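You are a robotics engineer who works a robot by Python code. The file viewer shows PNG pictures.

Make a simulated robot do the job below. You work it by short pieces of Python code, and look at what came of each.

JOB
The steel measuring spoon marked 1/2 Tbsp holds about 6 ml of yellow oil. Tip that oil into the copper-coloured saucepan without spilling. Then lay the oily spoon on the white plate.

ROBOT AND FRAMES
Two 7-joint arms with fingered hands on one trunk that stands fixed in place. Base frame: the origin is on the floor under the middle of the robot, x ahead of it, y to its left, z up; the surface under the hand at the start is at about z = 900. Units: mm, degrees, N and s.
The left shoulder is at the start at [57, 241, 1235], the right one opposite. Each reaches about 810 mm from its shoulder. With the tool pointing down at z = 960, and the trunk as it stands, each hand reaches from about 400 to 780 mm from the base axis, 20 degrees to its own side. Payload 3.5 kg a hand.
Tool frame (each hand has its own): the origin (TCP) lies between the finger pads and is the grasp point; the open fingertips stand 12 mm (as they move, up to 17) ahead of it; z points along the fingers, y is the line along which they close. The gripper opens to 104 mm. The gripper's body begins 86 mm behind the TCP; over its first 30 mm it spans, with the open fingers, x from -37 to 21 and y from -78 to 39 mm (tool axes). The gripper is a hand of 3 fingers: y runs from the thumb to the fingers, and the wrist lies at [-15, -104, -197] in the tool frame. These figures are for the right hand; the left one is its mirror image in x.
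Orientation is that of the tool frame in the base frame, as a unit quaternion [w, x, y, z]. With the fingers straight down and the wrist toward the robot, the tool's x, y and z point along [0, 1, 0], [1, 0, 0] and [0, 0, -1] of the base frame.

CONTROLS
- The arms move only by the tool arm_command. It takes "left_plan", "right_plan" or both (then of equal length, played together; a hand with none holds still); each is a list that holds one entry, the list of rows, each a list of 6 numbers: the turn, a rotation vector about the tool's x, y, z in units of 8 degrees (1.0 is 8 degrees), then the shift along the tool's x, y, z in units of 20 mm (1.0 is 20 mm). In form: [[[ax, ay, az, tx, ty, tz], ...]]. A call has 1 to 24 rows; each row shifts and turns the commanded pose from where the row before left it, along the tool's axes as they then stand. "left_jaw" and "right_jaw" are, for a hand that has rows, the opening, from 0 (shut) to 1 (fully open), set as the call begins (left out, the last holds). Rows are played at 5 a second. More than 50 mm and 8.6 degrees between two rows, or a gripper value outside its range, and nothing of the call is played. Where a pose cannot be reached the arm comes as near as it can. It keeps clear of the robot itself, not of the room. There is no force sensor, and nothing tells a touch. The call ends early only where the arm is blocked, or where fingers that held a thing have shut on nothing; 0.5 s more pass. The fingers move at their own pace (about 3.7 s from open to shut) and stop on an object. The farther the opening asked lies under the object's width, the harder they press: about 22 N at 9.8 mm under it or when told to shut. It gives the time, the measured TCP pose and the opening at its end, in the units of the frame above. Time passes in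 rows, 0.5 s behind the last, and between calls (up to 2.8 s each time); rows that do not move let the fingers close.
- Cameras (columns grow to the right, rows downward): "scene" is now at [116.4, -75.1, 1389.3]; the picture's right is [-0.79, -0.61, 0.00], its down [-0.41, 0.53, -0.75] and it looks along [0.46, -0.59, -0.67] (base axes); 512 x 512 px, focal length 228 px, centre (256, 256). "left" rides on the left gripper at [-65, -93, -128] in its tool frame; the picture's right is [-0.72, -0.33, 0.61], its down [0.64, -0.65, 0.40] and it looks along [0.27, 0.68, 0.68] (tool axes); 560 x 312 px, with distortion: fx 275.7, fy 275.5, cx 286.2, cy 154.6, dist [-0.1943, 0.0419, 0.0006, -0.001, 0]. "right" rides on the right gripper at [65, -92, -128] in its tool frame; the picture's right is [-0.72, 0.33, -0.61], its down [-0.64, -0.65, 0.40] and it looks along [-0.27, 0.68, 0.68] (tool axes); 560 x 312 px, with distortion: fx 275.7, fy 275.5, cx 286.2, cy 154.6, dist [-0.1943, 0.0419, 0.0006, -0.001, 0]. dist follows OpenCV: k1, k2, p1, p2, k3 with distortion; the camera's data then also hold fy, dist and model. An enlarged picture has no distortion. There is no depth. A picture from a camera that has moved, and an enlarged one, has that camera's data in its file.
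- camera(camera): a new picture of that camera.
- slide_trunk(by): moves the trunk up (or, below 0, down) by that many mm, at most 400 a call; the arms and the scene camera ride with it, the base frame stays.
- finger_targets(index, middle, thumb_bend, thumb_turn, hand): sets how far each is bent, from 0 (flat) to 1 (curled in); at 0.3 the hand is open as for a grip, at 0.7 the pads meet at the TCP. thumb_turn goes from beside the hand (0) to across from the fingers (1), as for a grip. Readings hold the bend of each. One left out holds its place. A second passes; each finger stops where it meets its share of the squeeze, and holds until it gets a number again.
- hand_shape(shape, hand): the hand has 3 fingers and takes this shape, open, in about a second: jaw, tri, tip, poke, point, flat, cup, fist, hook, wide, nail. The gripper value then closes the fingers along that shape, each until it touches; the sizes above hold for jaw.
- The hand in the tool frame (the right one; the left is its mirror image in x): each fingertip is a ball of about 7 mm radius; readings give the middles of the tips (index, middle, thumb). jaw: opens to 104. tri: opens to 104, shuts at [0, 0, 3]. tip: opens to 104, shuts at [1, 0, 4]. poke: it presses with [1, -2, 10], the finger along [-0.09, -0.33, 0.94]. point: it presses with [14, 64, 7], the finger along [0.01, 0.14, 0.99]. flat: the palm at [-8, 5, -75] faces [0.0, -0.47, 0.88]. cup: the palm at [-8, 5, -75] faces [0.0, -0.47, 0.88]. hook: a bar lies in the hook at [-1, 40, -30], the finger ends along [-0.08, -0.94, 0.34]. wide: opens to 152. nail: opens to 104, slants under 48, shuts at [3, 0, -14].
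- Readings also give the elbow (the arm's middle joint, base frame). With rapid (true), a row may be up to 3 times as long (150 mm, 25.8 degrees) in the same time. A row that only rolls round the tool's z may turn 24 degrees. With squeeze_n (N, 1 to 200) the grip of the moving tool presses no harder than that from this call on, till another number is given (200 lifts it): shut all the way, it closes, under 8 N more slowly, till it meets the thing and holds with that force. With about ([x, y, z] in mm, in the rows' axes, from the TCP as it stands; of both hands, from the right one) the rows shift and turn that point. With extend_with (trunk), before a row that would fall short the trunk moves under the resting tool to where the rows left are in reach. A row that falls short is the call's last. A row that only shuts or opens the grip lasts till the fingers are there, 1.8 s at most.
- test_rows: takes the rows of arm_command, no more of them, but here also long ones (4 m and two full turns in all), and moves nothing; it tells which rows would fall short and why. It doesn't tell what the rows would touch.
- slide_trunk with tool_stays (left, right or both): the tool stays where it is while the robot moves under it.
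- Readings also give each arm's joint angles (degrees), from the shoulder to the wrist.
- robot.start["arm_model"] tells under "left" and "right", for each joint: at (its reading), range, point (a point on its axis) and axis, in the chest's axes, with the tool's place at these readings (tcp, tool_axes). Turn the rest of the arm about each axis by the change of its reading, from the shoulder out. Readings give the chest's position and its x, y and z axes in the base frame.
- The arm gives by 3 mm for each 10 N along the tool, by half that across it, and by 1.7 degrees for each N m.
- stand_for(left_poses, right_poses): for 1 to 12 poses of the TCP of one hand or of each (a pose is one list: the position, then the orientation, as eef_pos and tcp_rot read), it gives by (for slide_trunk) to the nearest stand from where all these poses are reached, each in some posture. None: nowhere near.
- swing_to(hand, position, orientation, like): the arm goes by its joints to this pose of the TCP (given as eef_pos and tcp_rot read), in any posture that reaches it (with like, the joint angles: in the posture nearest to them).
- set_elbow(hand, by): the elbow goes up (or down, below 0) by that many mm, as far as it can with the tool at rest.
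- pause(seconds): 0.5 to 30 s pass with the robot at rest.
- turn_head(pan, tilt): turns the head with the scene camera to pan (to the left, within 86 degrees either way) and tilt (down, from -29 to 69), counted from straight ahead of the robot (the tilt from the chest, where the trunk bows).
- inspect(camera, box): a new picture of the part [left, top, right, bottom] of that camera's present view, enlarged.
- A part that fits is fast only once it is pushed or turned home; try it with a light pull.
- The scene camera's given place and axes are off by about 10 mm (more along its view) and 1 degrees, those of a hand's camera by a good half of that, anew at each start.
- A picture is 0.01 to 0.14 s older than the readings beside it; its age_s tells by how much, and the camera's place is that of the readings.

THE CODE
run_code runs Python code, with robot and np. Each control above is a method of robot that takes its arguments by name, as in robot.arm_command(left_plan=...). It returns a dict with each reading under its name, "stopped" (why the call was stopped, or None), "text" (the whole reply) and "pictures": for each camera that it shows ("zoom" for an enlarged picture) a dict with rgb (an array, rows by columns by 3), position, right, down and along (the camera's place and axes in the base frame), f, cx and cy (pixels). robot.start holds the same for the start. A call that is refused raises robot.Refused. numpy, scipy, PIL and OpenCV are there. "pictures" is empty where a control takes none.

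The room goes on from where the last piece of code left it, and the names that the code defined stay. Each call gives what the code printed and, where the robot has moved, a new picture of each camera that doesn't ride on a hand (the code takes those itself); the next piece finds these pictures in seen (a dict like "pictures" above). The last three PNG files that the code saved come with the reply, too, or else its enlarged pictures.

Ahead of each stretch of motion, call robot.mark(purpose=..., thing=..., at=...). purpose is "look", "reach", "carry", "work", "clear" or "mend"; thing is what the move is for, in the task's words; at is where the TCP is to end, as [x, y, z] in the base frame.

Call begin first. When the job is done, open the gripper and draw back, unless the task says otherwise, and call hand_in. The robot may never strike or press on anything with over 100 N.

Request:
begin()

```text
The code runs in /workdir/runs/start0.
time_s: 0.0
left_eef_pos: [403.9, -70.1, 1296.9]
left_tcp_rot: [0.0, 0.707, 0.708, 0.0]
left_width: 104.3
left_shape: jaw
left_bend: [0.3, 0.3, 0.3, 0.97]
left_fingertips: [[-6.9, 57.9, 2.9], [11.5, 59.3, 5.1], [0.0, -59.3, 2.3]]
left_joint angles: [132.6, 0.5, -78.1, 86.8, -91.1, 101.9, -93.8]
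left_elbow: [297.0, 215.0, 1418.3]
right_eef_pos: [332.3, -384.4, 1361.3]
right_tcp_rot: [0.001, 0.706, 0.708, 0.0]
right_width: 103.7
right_shape: jaw
right_bend: [0.3, 0.3, 0.3, 0.97]
right_fingertips: [[5.9, 57.4, 3.0], [-11.0, 58.8, 3.8], [-1.0, -59.3, 2.4]]
right_joint angles: [145.6, 72.8, -74.8, 105.1, 101.5, -115.2, 35.2]
right_elbow: [127.0, -521.3, 1328.0]
trunk travel left (down, up): [-331.0, 423.0]
chest position: [36.6, 0.6, 1237.7]
chest axes: [[0.9946, 0.0002, -0.1036], [-0.0002, 1.0, 0.0], [0.1036, 0.0, 0.9946]]
head pan, tilt: [-52.2, 41.8]
at 0 s; pictures: scene
```

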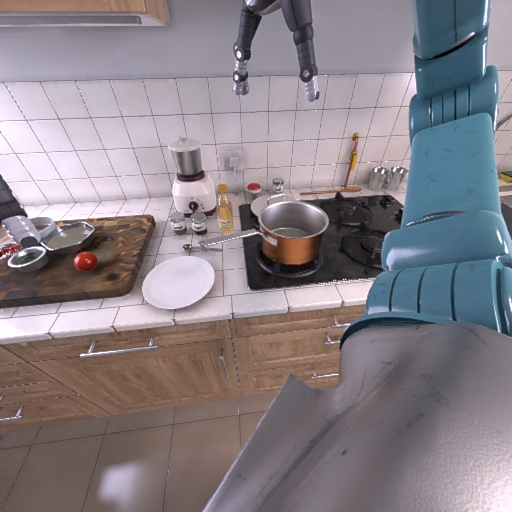

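```python
from PIL import Image
import cv2
print(robot.start.keys())
print(robot.start['arm_model'])
s=robot.start['pictures']['scene']
print({k:v for k,v in s.items() if k!='rgb'})
z1=robot.inspect(camera='scene',box=[130,170,340,320])
Image.fromarray(z1['pictures']['zoom']['rgb']).save('a.png')
z2=robot.inspect(camera='scene',box=[160,205,260,275])
Image.fromarray(z2['pictures']['zoom']['rgb']).save('b.png')
z3=robot.inspect(camera='scene',box=[0,170,170,320])
Image.fromarray(z3['pictures']['zoom']['rgb']).save('c.png')
print(z2['text'])
```

```text
dict_keys(['stopped', 'text', 'time_s', 'left_eef_pos', 'left_tcp_rot', 'left_width', 'left_shape', 'left_bend', 'left_fingertips', 'left_joint angles', 'left_elbow', 'right_eef_pos', 'right_tcp_rot', 'right_width', 'right_shape', 'right_bend', 'right_fingertips', 'right_joint angles', 'right_elbow', 'trunk travel left (down, up)', 'chest position', 'chest axes', 'head pan, tilt', 'pictures', 'arm_model'])
{'left': {'at': [132.56, 0.48, -78.11, 86.79, -91.06, 101.86, -93.82], 'range': [[-66.0, 170.0], [-23.0, 147.0], [-147.0, 147.0], [2.0, 144.0], [-164.0, 164.0], [-115.0, 115.0], [-172.0, 172.0]], 'point': [[20.0, 173.5, 0.0], [20.0, 240.5, 0.0], [86.6, 241.3, 61.2], [238.3, 214.9, 208.5], [251.4, 129.7, 245.0], [234.1, -55.1, 282.0], [271.5, -55.1, 241.7]], 'axis': [[0.0, -1.0, 0.0], [-0.6764, 0.0, 0.7365], [-0.7365, -0.0083, -0.6764], [0.6632, -0.2061, -0.7195], [0.0919, 0.9765, -0.195], [0.7304, 0.067, 0.6797], [-0.6813, -0.0003, 0.732]], 'slides': [False, False, False, False, False, False, False], 'tcp': [358.4, -70.2, 96.6], 'tool_axes': [[-0.0005, 1.0, -0.0001], [0.9946, 0.0005, 0.1035], [0.1035, 0.0, -0.9946]]}, 'right': {'at': [145.57, 72.83, -74.83, 105.07, 101.53, -115.17, 35.19], 'range': [[-66.0, 170.0], [-23.0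, 147.0], [-147.0, 147.0], [2.0, 144.0], [-164.0, 164.0], [-115.0, 115.0], [-172.0, 172.0]], 'point': [[20.0, -173.5, 0.0], [20.0, -240.5, 0.0], [35.1, -327.0, 22.0], [79.1, -520.5, 99.5], [108.4, -498.2, 185.6], [156.1, -399.1, 339.7], [193.5, -399.2, 299.4]], 'axis': [[0.0, -1.0, 0.0], [0.8249, 0.0, -0.5653], [0.1669, -0.9554, 0.2435], [-0.9375, -0.0773, 0.3394], [0.2516, 0.5235, 0.8141], [0.4231, -0.816, 0.394], [0.6809, -0.0006, -0.7324]], 'slides': [False, False, False, False, False, False, False], 'tcp': [280.2, -384.2, 154.2], 'tool_axes': [[-0.0013, 1.0, -0.002], [0.9947, 0.0015, 0.103], [0.103, -0.0018, -0.9947]]}}
{'position': array([ 116.4,  -75.1, 1389.3]), 'right': array([-0.7904, -0.6126,  0.    ]), 'down': array([-0.4082,  0.5266, -0.7457]), 'along': array([ 0.4568, -0.5894, -0.6663]), 'f': 228.1, 'cx': 256.0, 'cy': 256.0, 'age_s': 0.016}
5.12 times; it has an f, cx and cy of its own
at 0 s; pictures: a.png, b.png, c.png
```

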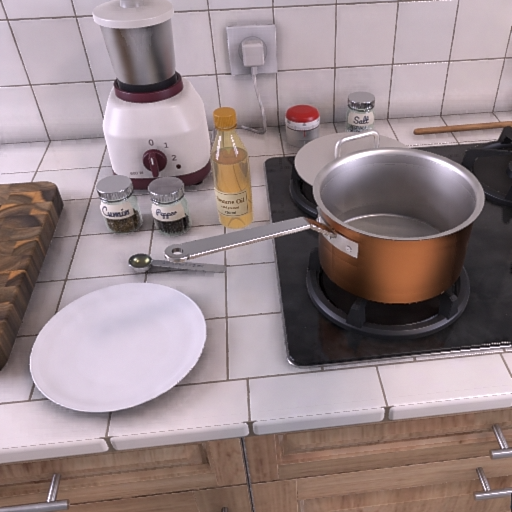

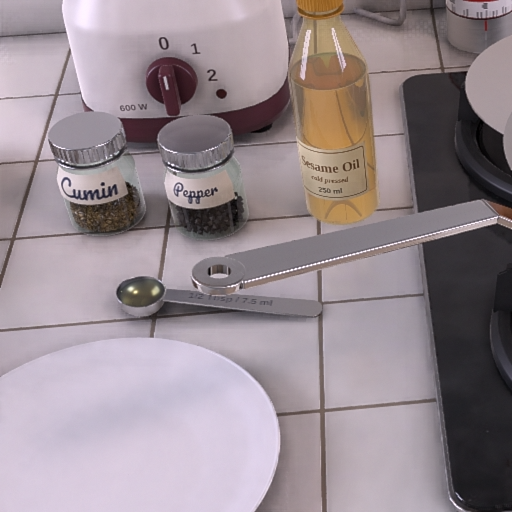

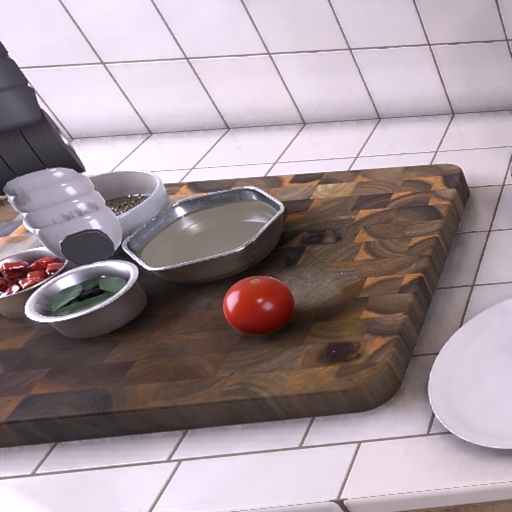

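```python
def ray(p,u,v):
    if 'dist' in p and p['dist'] is not None and np.any(p['dist']):
        K=np.array([[p['f'],0,p['cx']],[0,p.get('fy',p['f']),p['cy']],[0,0,1.]])
        x,y=cv2.undistortPointsIter(np.array([[[u,v]]],float),K,np.array(p['dist'],float),None,None,(3,100,1e-9))[0,0]
    else: x,y=(u-p['cx'])/p['f'],(v-p['cy'])/p['f']
    d=np.array(p['along'])+x*np.array(p['right'])+y*np.array(p['down'])
    return np.array(p['position'],float),d/np.linalg.norm(d)
def hit(p,u,v,z):
    o,d=ray(p,u,v); return o+d*(z-o[2])/d[2]
def proj(p,X):
    d=np.array(X,float)-p['position']; z=d@p['along']; x=d@p['right']/z; y=d@p['down']/z
    if 'dist' in p and p['dist'] is not None and np.any(p['dist']):
        k1,k2,p1,p2,k3=p['dist']; r=x*x+y*y; c=1+k1*r+k2*r*r+k3*r**3
        x,y=x*c+2*p1*x*y+p2*(r+2*x*x), y*c+p1*(r+2*y*y)+2*p2*x*y
    return np.array([p['cx']+p['f']*x,p['cy']+p.get('fy',p['f'])*y])
np.set_printoptions(precision=2,suppress=True)
Z1=z1['pictures']['zoom'];Z2=z2['pictures']['zoom']
print('bowl',hit(Z2,140,292,913),'end',hit(Z2,321,308,903),hit(Z2,321,308,913))
for n,uv in dict(pl=(31,352),pr=(206,330),pt=(140,283),pb=(100,411)).items(): print(n,hit(Z1,*uv,915))
print('edge',hit(Z1,0,446,900),hit(Z1,510,398,900))
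print('jars',hit(Z2,108,218,900),hit(Z2,210,222,900),hit(Z2,341,207,900))
L0=robot.camera(camera='left')['pictures']['left'];R0=robot.camera(camera='right')['pictures']['right']
print({k:v for k,v in R0.items() if k!='rgb'})
Image.fromarray(L0['rgb']).resize((1120,624)).save('a.png');Image.fromarray(R0['rgb']).resize((1120,624)).save('b.png')
Z4=robot.inspect(camera='scene',box=[178,225,228,275])['pictures']['zoom']
Image.fromarray(Z4['rgb']).resize((1024,1024),Image.LANCZOS).save('c.png')
```

```text
bowl [ 647.8  -393.45  913.  ] end [ 554.17 -460.9   903.  ] [ 545.16 -452.97  913.  ]
pl [ 615.34 -212.36  915.  ]
pr [ 484.34 -356.76  915.  ]
pt [ 610.4  -363.32  915.  ]
pb [ 488.27 -210.8   915.  ]
edge [ 544.05 -128.47  900.  ] [ 166.51 -494.62  900.  ]
jars [ 745.45 -442.08  900.  ] [ 684.57 -483.2   900.  ] [ 623.87 -553.27  900.  ]
{'position': array([ 239.5, -319.4, 1489.5]), 'right': array([ 0.33, -0.72,  0.61]), 'down': array([-0.65, -0.64, -0.4 ]), 'along': array([ 0.68, -0.27, -0.68]), 'f': 275.7, 'cx': 286.2, 'cy': 154.6, 'fy': 275.5, 'dist': array([-0.19,  0.04,  0.  , -0.  ,  0.  ]), 'model': 'radial', 'age_s': 0.026}
at 0 s; pictures: a.png, b.png, c.png
```

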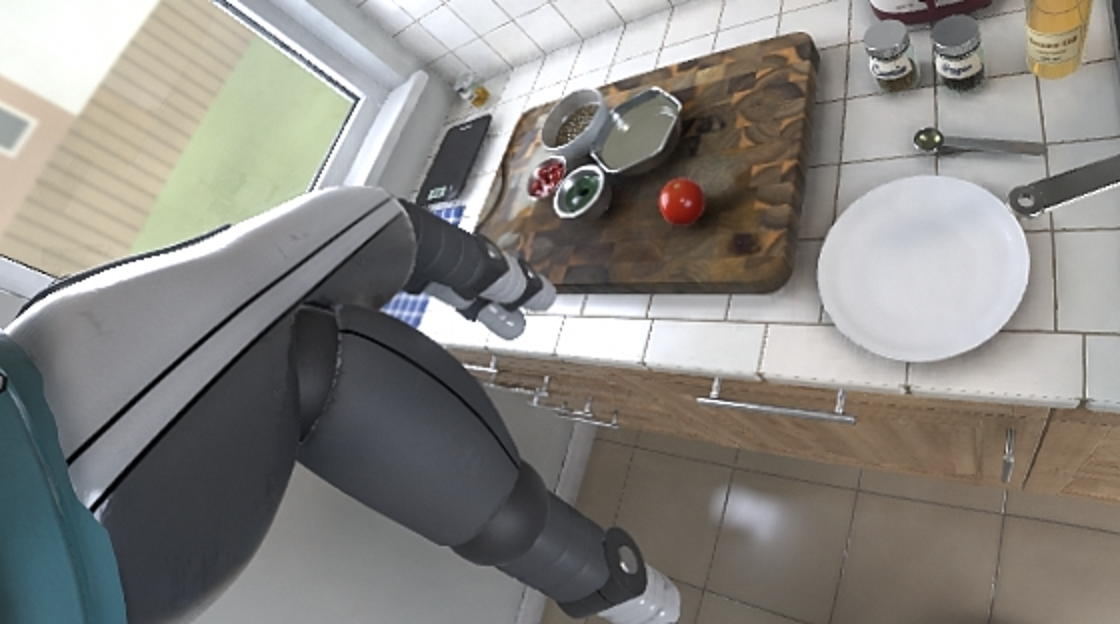

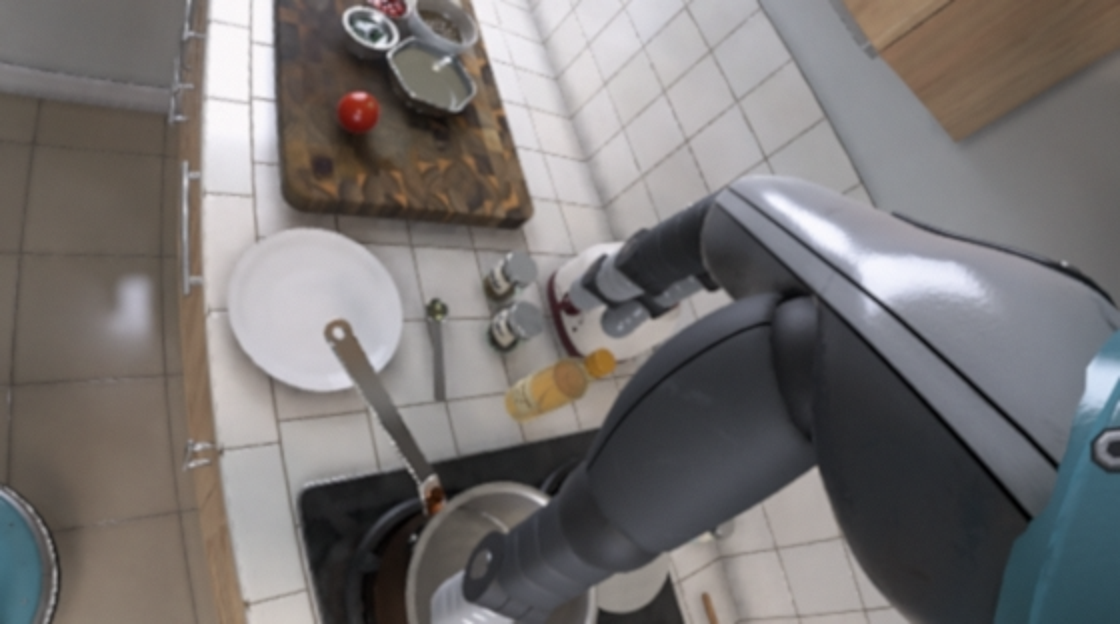

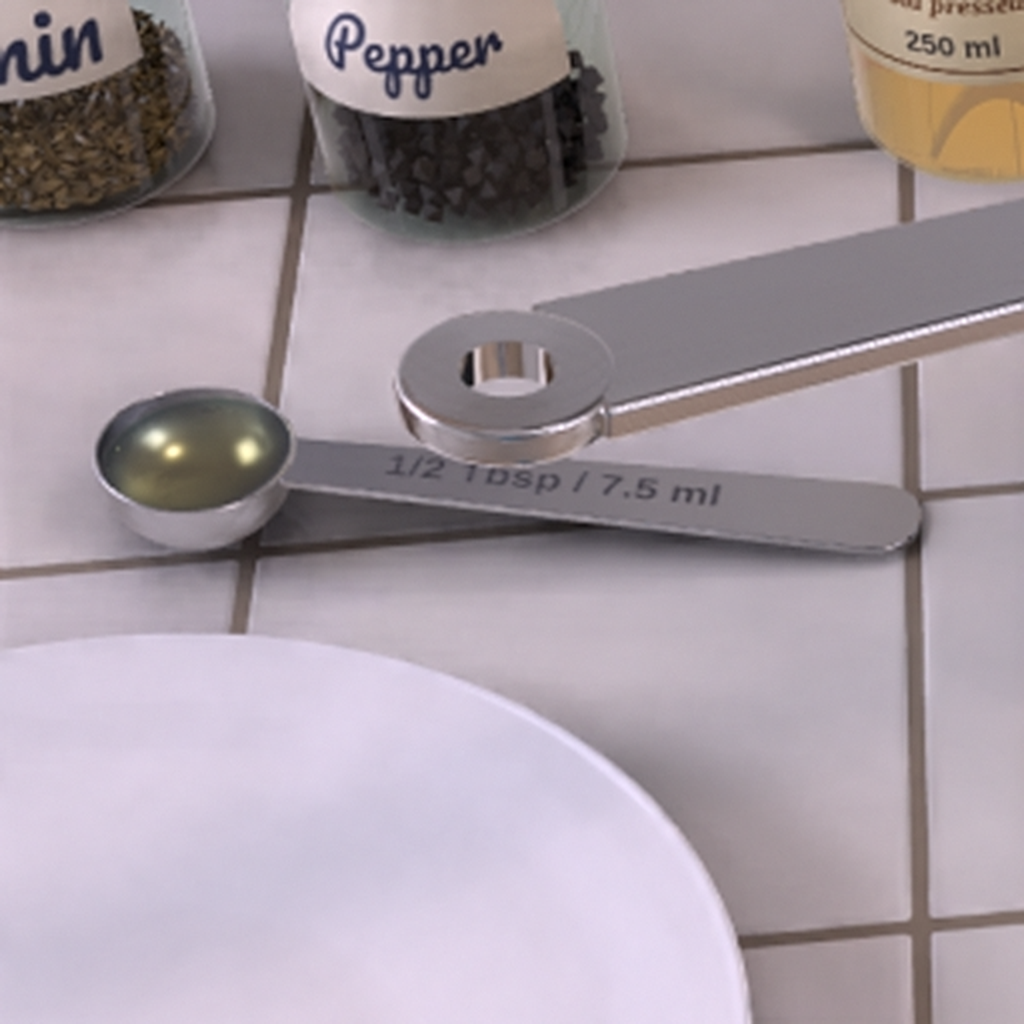

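```python
LZ=robot.inspect(camera='left',box=[400,0,560,160])['pictures']['zoom']
RZ=robot.inspect(camera='right',box=[140,110,320,290])['pictures']['zoom']
LZ2=robot.inspect(camera='left',box=[448,30,532,114])['pictures']['zoom']
for n,p in zip('abc',(LZ,RZ,LZ2)):
    print(p['rgb'].shape,{k:v for k,v in p.items() if k!='rgb'})
    h,w=p['rgb'].shape[:2]
    Image.fromarray(p['rgb']).resize((w*3,h*3),Image.LANCZOS).save(n+'.png')
```

```text
(312, 560, 3) {'position': array([ 311.1, -135. , 1424.2]), 'right': array([-0.33, -0.72, -0.61]), 'down': array([-0.65,  0.64, -0.41]), 'along': array([ 0.68,  0.27, -0.68]), 'f': 414.7, 'cx': 2.4, 'cy': 302.1, 'age_s': 0.051}
(312, 560, 3) {'position': array([ 239.5, -319.4, 1489.5]), 'right': array([ 0.33, -0.72,  0.61]), 'down': array([-0.65, -0.64, -0.4 ]), 'along': array([ 0.68, -0.27, -0.68]), 'f': 431.5, 'cx': 380.0, 'cy': 74.4, 'age_s': 0.026}
(312, 560, 3) {'position': array([ 311.1, -135. , 1424.2]), 'right': array([-0.33, -0.72, -0.61]), 'down': array([-0.65,  0.64, -0.41]), 'along': array([ 0.68,  0.27, -0.68]), 'f': 759.0, 'cx': -388.5, 'cy': 433.1, 'age_s': 0.051}
at 0 s; pictures: a.png, b.png, c.png
```

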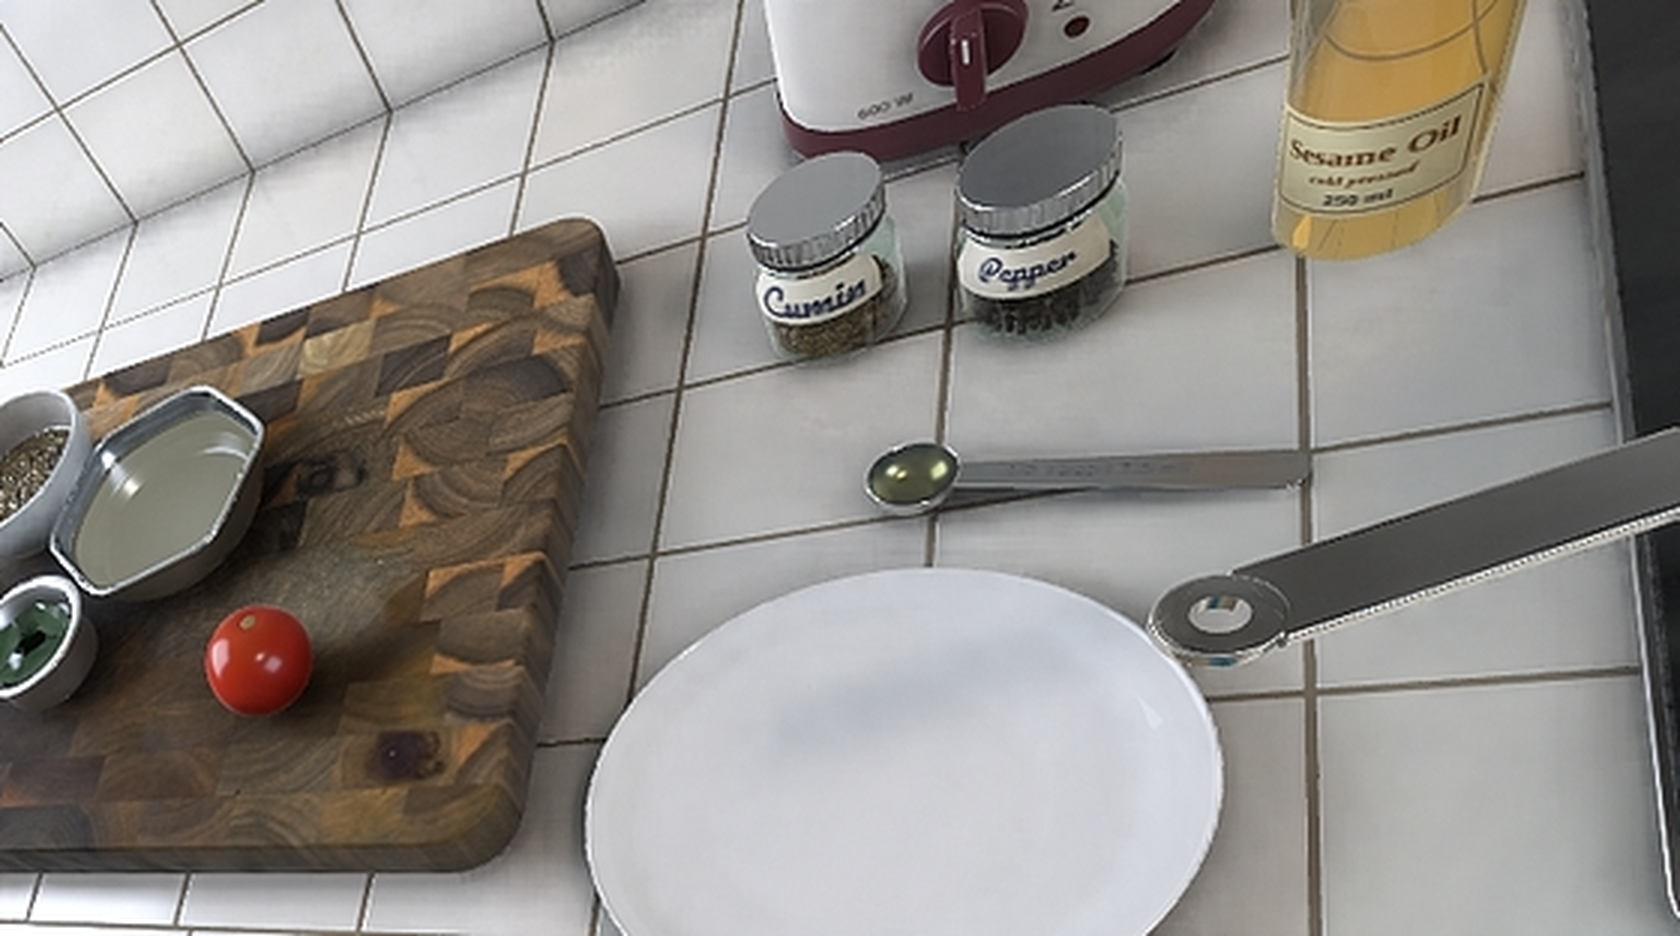

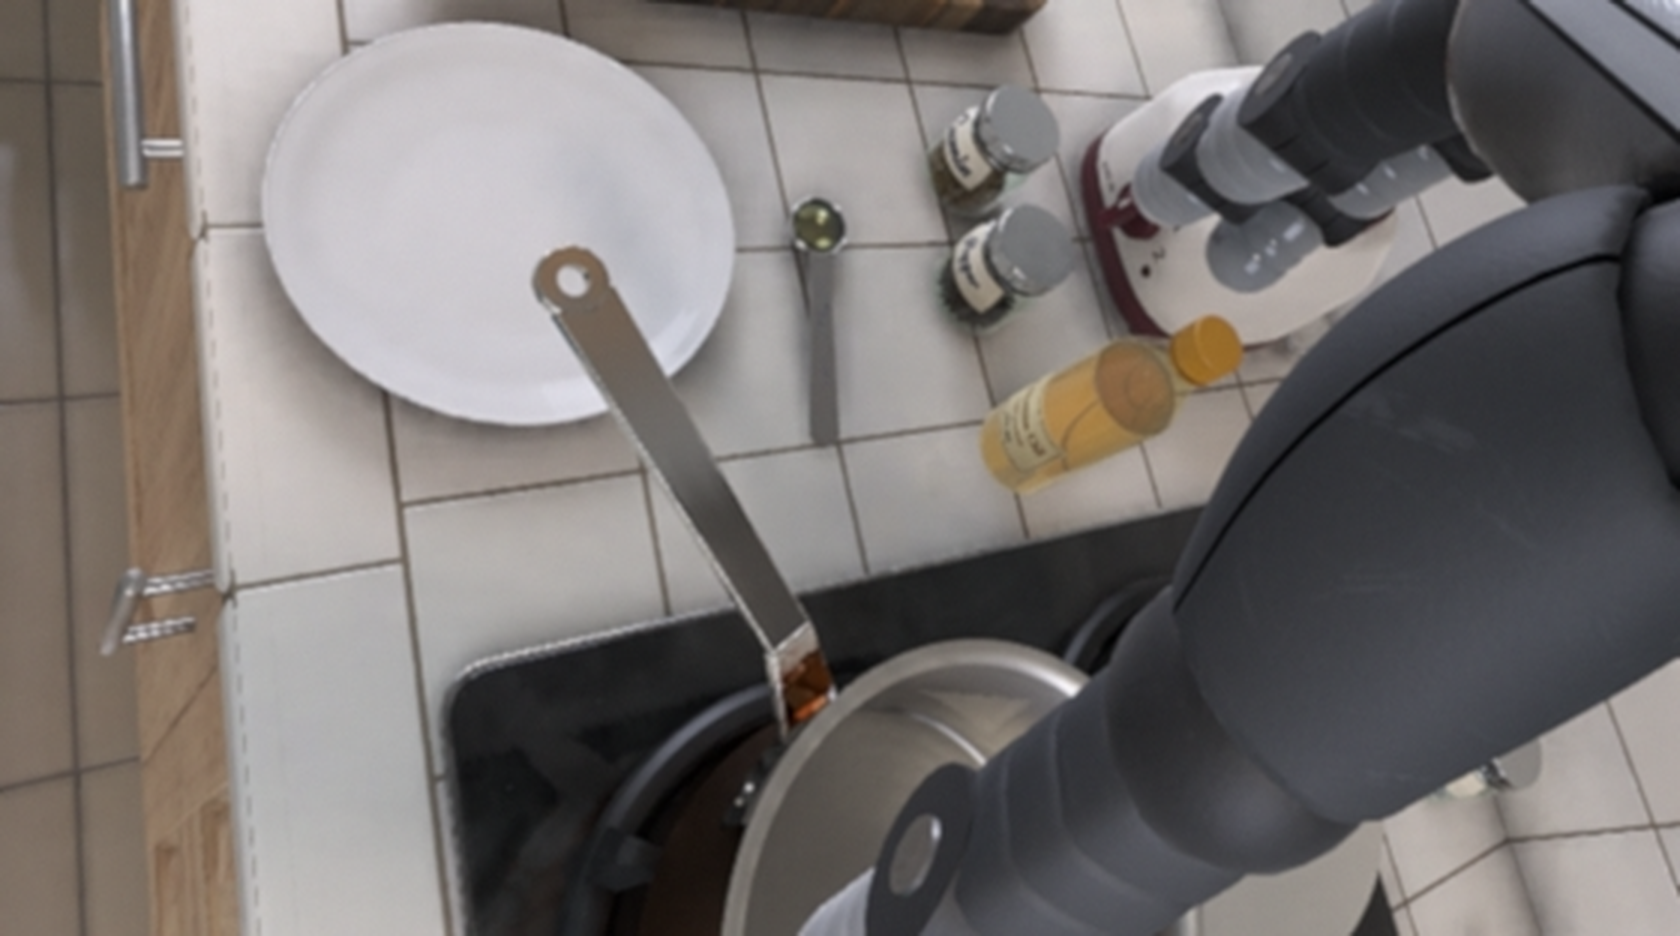

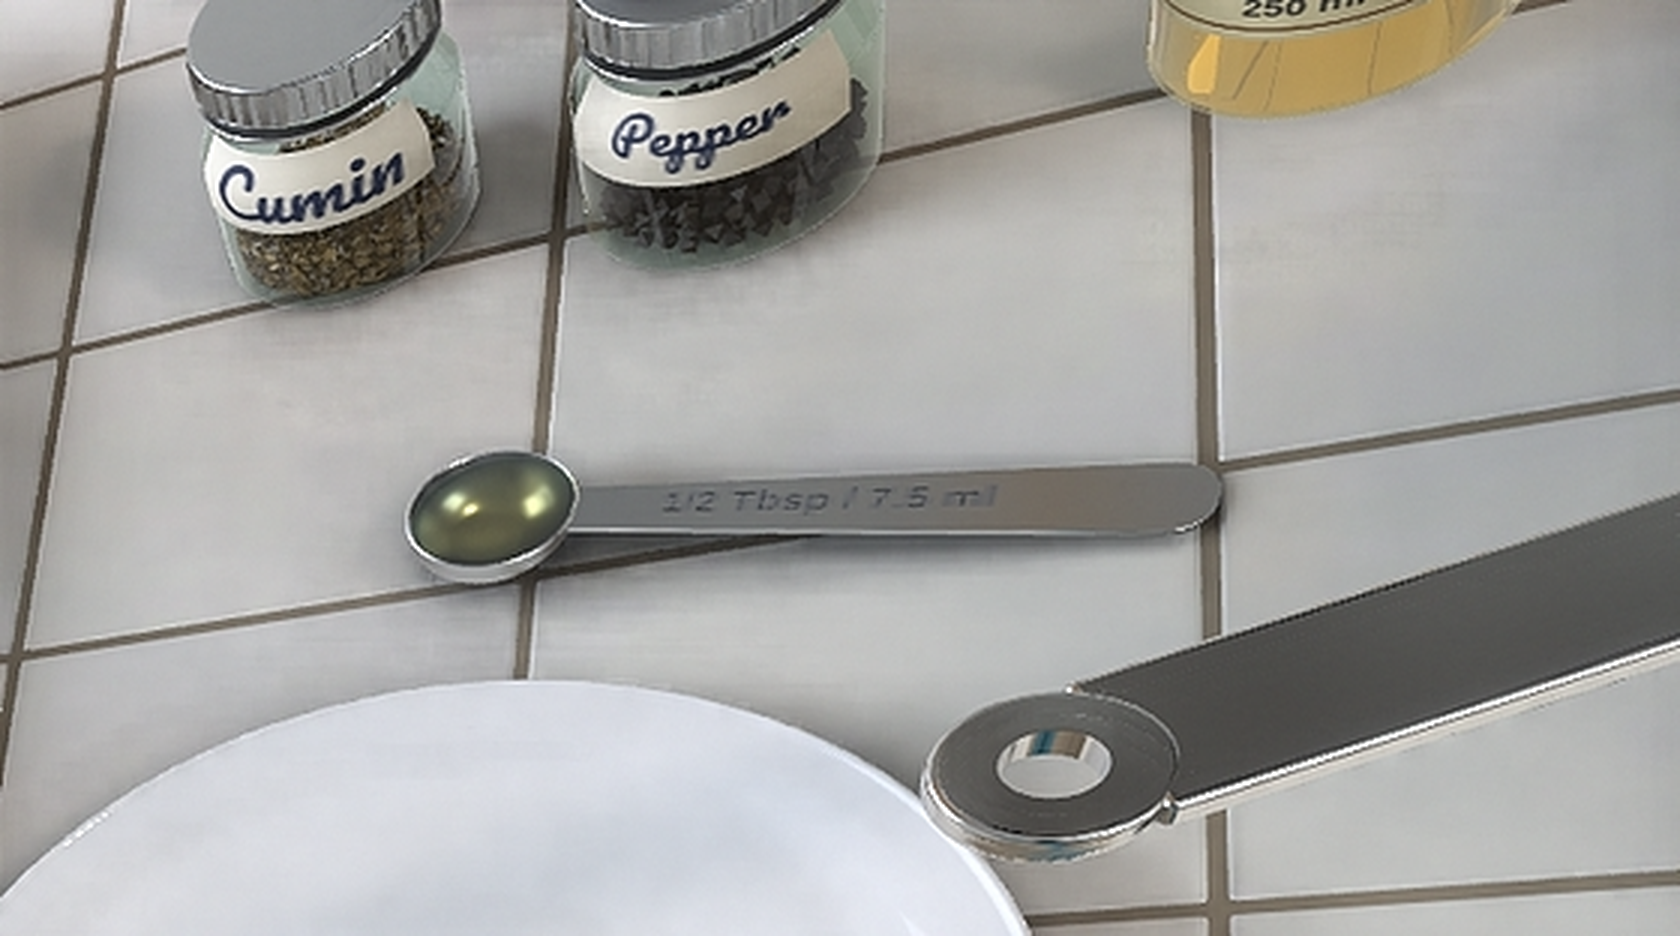

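```python
def tri(obs):
    A=np.zeros((3,3));b=np.zeros(3);rs=[]
    for p,u,v in obs:
        o,d=ray(p,u,v);M=np.eye(3)-np.outer(d,d);A+=M;b+=M@o;rs.append((o,M))
    X=np.linalg.solve(A,b)
    return X,np.array([np.linalg.norm(M@(X-o)) for o,M in rs])
def S(p,u,v,k): return (p,u/k,v/k)
pts={'bowl':[S(Z4,194,450,2),S(LZ2,492,509,3),S(RZ,818,225,3)],
'end':[S(Z4,922,517,2),S(LZ2,1222,492,3),S(RZ,824,445,3)],
'hole':[S(Z4,507,367,2),S(LZ2,1053,764,3),S(RZ,571,279,3)],
't1':[S(Z4,247,552,2),S(LZ2,527,574,3),S(RZ,795,247,3)],
't2':[S(Z4,920,928,2),S(LZ2,1217,907,3),S(RZ,643,467,3)],
't3':[S(Z4,912,499,2),S(LZ2,1208,467,3),S(RZ,838,442,3)],
'pepper':[(Z2,196,135),S(LZ,1038,157,3),S(RZ,1035,245,3)],
'cumin':[(Z2,87,131),S(LZ,816,197,3),S(RZ,1022,123,3)],
'cap':[(Z1,225,112),S(RZ,1212,345,3)],
'bend':[(Z1,303,217),S(RZ,808,622,3)],
'bend2':[(Z1,309,224),S(RZ,772,648,3)],
}
for k,o in pts.items(): print(k,*tri(o))
for k in ('t1','t2','t3','end'): print(k,[hit(*o,900) for o in pts[k]])
Z5=robot.inspect(camera='scene',box=[240,185,340,285])['pictures']['zoom']
Image.fromarray(Z5['rgb']).resize((1024,1024),Image.LANCZOS).save('a.png')
Z6=robot.inspect(camera='scene',box=[200,0,330,130])['pictures']['zoom']
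Image.fromarray(Z6['rgb']).resize((1024,1024),Image.LANCZOS).save('b.png')
Image.fromarray(s['rgb']).resize((1024,1024),Image.LANCZOS).save('c.png')
```

```text
bowl [ 650.77 -384.73  917.98] [9.8  6.88 3.64]
end [ 559.44 -454.89  903.1 ] [9.01 6.32 3.44]
hole [ 461.39 -313.3  1070.65] [7.5  6.03 2.8 ]
t1 [ 642.22 -383.95  901.44] [10.02  7.1   3.68]
t2 [ 497.12 -389.55  899.67] [8.88 6.22 3.17]
t3 [ 568.01 -461.16  898.32] [8.75 6.03 3.36]
pepper [ 689.64 -477.81  974.09] [9.89 6.34 4.38]
cumin [ 748.98 -434.81  977.1 ] [10.67  6.76  4.76]
cap [ 615.57 -540.7  1081.51] [5.06 5.06]
bend [ 415.63 -448.03 1055.28] [3.81 3.81]
bend2 [ 401.6  -441.14 1056.19] [3.11 3.11]
t1 [array([ 635.22, -391.02,  900.  ]), array([ 650.04, -381.67,  900.  ]), array([ 644.05, -380.5 ,  900.  ])]
t2 [array([ 490.89, -395.91,  900.  ]), array([ 502.13, -385.87,  900.  ]), array([ 497.78, -386.45,  900.  ])]
t3 [array([ 560.15, -465.89,  900.  ]), array([ 572.59, -457.38,  900.  ]), array([ 567.82, -457.48,  900.  ])]
end [array([ 555.71, -463.61,  900.  ]), array([ 566.68, -453.98,  900.  ]), array([ 561.74, -452.18,  900.  ])]
at 0 s; pictures: a.png, b.png, c.png
```

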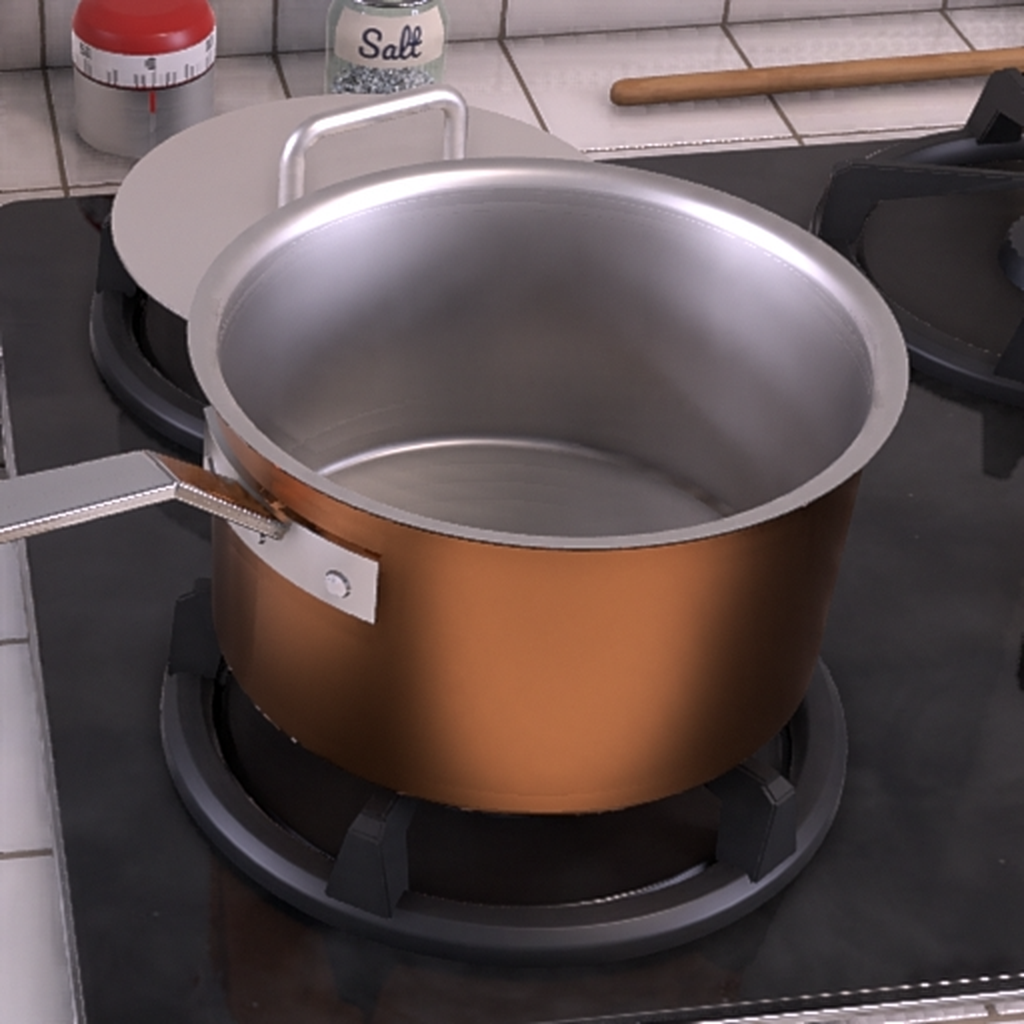

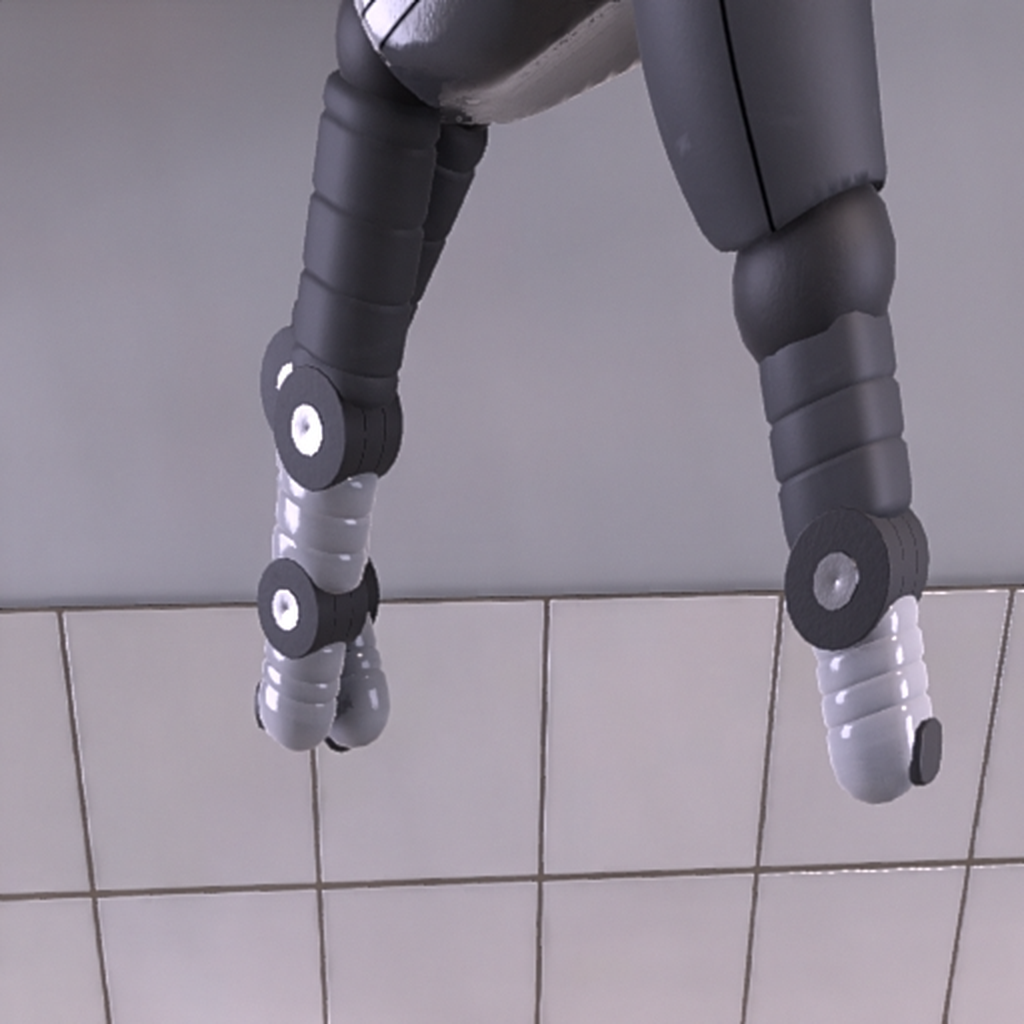

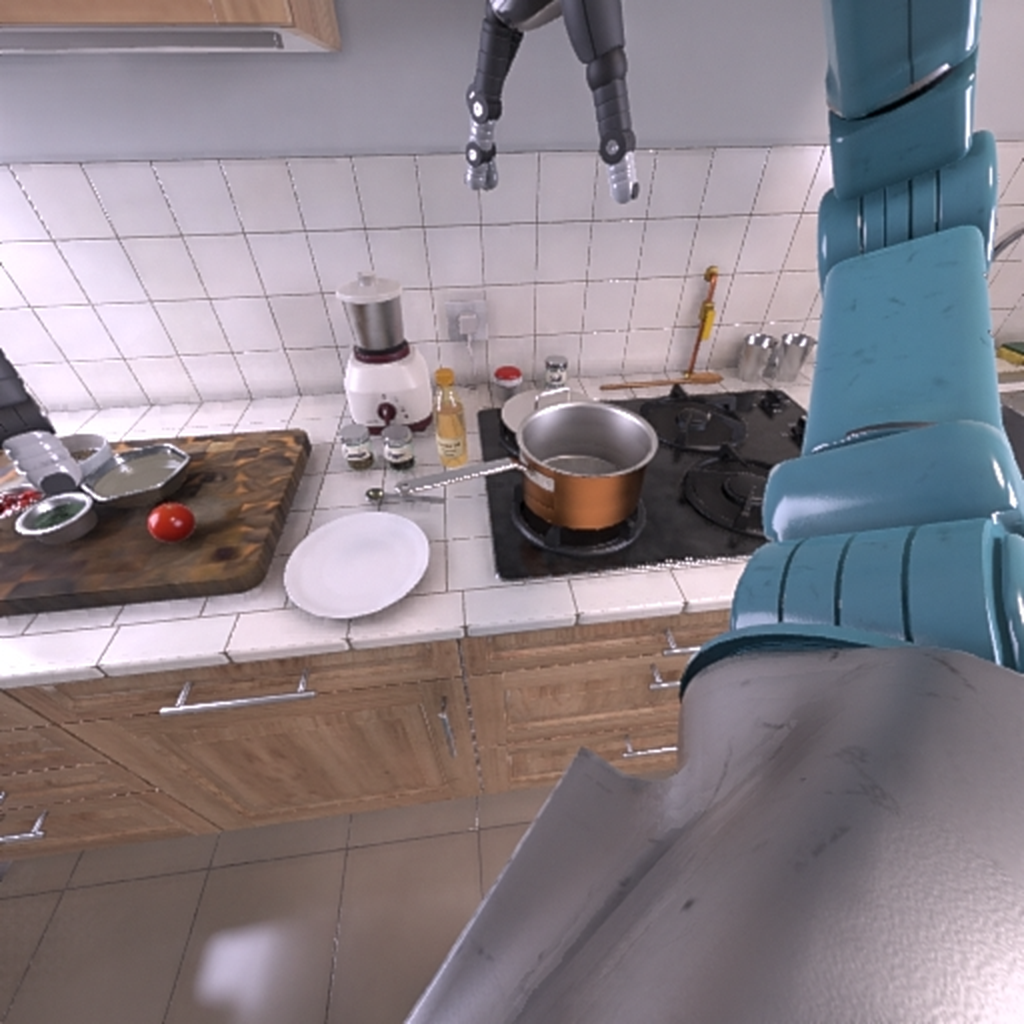

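```python
from scipy.optimize import least_squares
from scipy.spatial.transform import Rotation as Rot
def circ(obs,z):
    P=np.array([hit(*o,z)[:2] for o in obs])
    r=least_squares(lambda c:np.linalg.norm(P-c[:2],axis=1)-c[2],[*P.mean(0),50]);return r.x,np.abs(r.fun).max()
rimS=[S(Z5,u,v,2) for u,v in [(188,335),(520,158),(908,365),(590,549),(300,484),(800,509),(300,198),(800,228)]]
rimR=[S(RZ,u,v,3) for u,v in [(970,639),(1085,676),(836,691),(760,790),(725,920),(900,651)]]
for z in (1030,1040,1050,1060): print(z,circ(rimS,z),circ(rimR,z))
plS=[(Z1,31,352),(Z1,206,330),(Z1,140,283),(Z1,100,411)]
plR=[S(RZ,u,v,3) for u,v in [(263,200),(470,22),(734,245),(530,424),(340,358),(660,92)]]
plL=[S(LZ,u,v,3) for u,v in [(587,820),(930,568),(1222,770),(700,636),(1130,622)]]
for z in (910,920,930): print(z,circ(plS,z),circ(plR,z),circ(plL,z))
LZ3=robot.inspect(camera='left',box=[450,58,490,82])['pictures']['zoom']
RZ3=robot.inspect(camera='right',box=[190,143,250,207])['pictures']['zoom']
def save(p,n,k=3):
    h,w=p['rgb'].shape[:2];Image.fromarray(p['rgb']).resize((w*k,h*k),Image.LANCZOS).save(n+'.png')
Z7=robot.inspect(camera='scene',box=[180,238,200,258])['pictures']['zoom']
save(LZ3,'a');save(RZ3,'b');save(Z7,'c',2)
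```

```text
1030 (array([ 380.77, -592.71,  101.86]), np.float64(1.537789683401698)) (array([ 378.67, -569.17,   99.62]), np.float64(0.7369573755219108))
1040 (array([ 373.41, -578.3 ,   99.03]), np.float64(1.494990081337889)) (array([ 375.64, -563.74,   97.45]), np.float64(0.7209191308733551))
1050 (array([ 366.06, -563.89,   96.19]), np.float64(1.4521904803442993)) (array([ 372.61, -558.3 ,   95.28]), np.float64(0.7048808855826394))
1060 (array([ 358.7 , -549.49,   93.36]), np.float64(1.4093908796543673)) (array([ 369.59, -552.87,   93.11]), np.float64(0.6888426394959168))
910 (array([ 555.65, -287.9 ,   98.64]), np.float64(0.11596502853775803)) (array([ 557.9 , -271.74,  101.03]), np.float64(0.6813554086722604)) (array([ 565.31, -275.12,  100.64]), np.float64(1.205014346819823))
920 (array([ 546.49, -283.46,   96.58]), np.float64(0.11354556231506763)) (array([ 552.4 , -272.57,   99.29]), np.float64(0.669597765808831)) (array([ 560.36, -272.4 ,   98.68]), np.float64(1.181579605751196))
930 (array([ 537.32, -279.02,   94.52]), np.float64(0.11112609591779687)) (array([ 546.91, -273.39,   97.54]), np.float64(0.6578401228481567)) (array([ 555.42, -269.67,   96.72]), np.float64(1.1581448660484455))
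at 0 s; pictures: a.png, b.png, c.png
```

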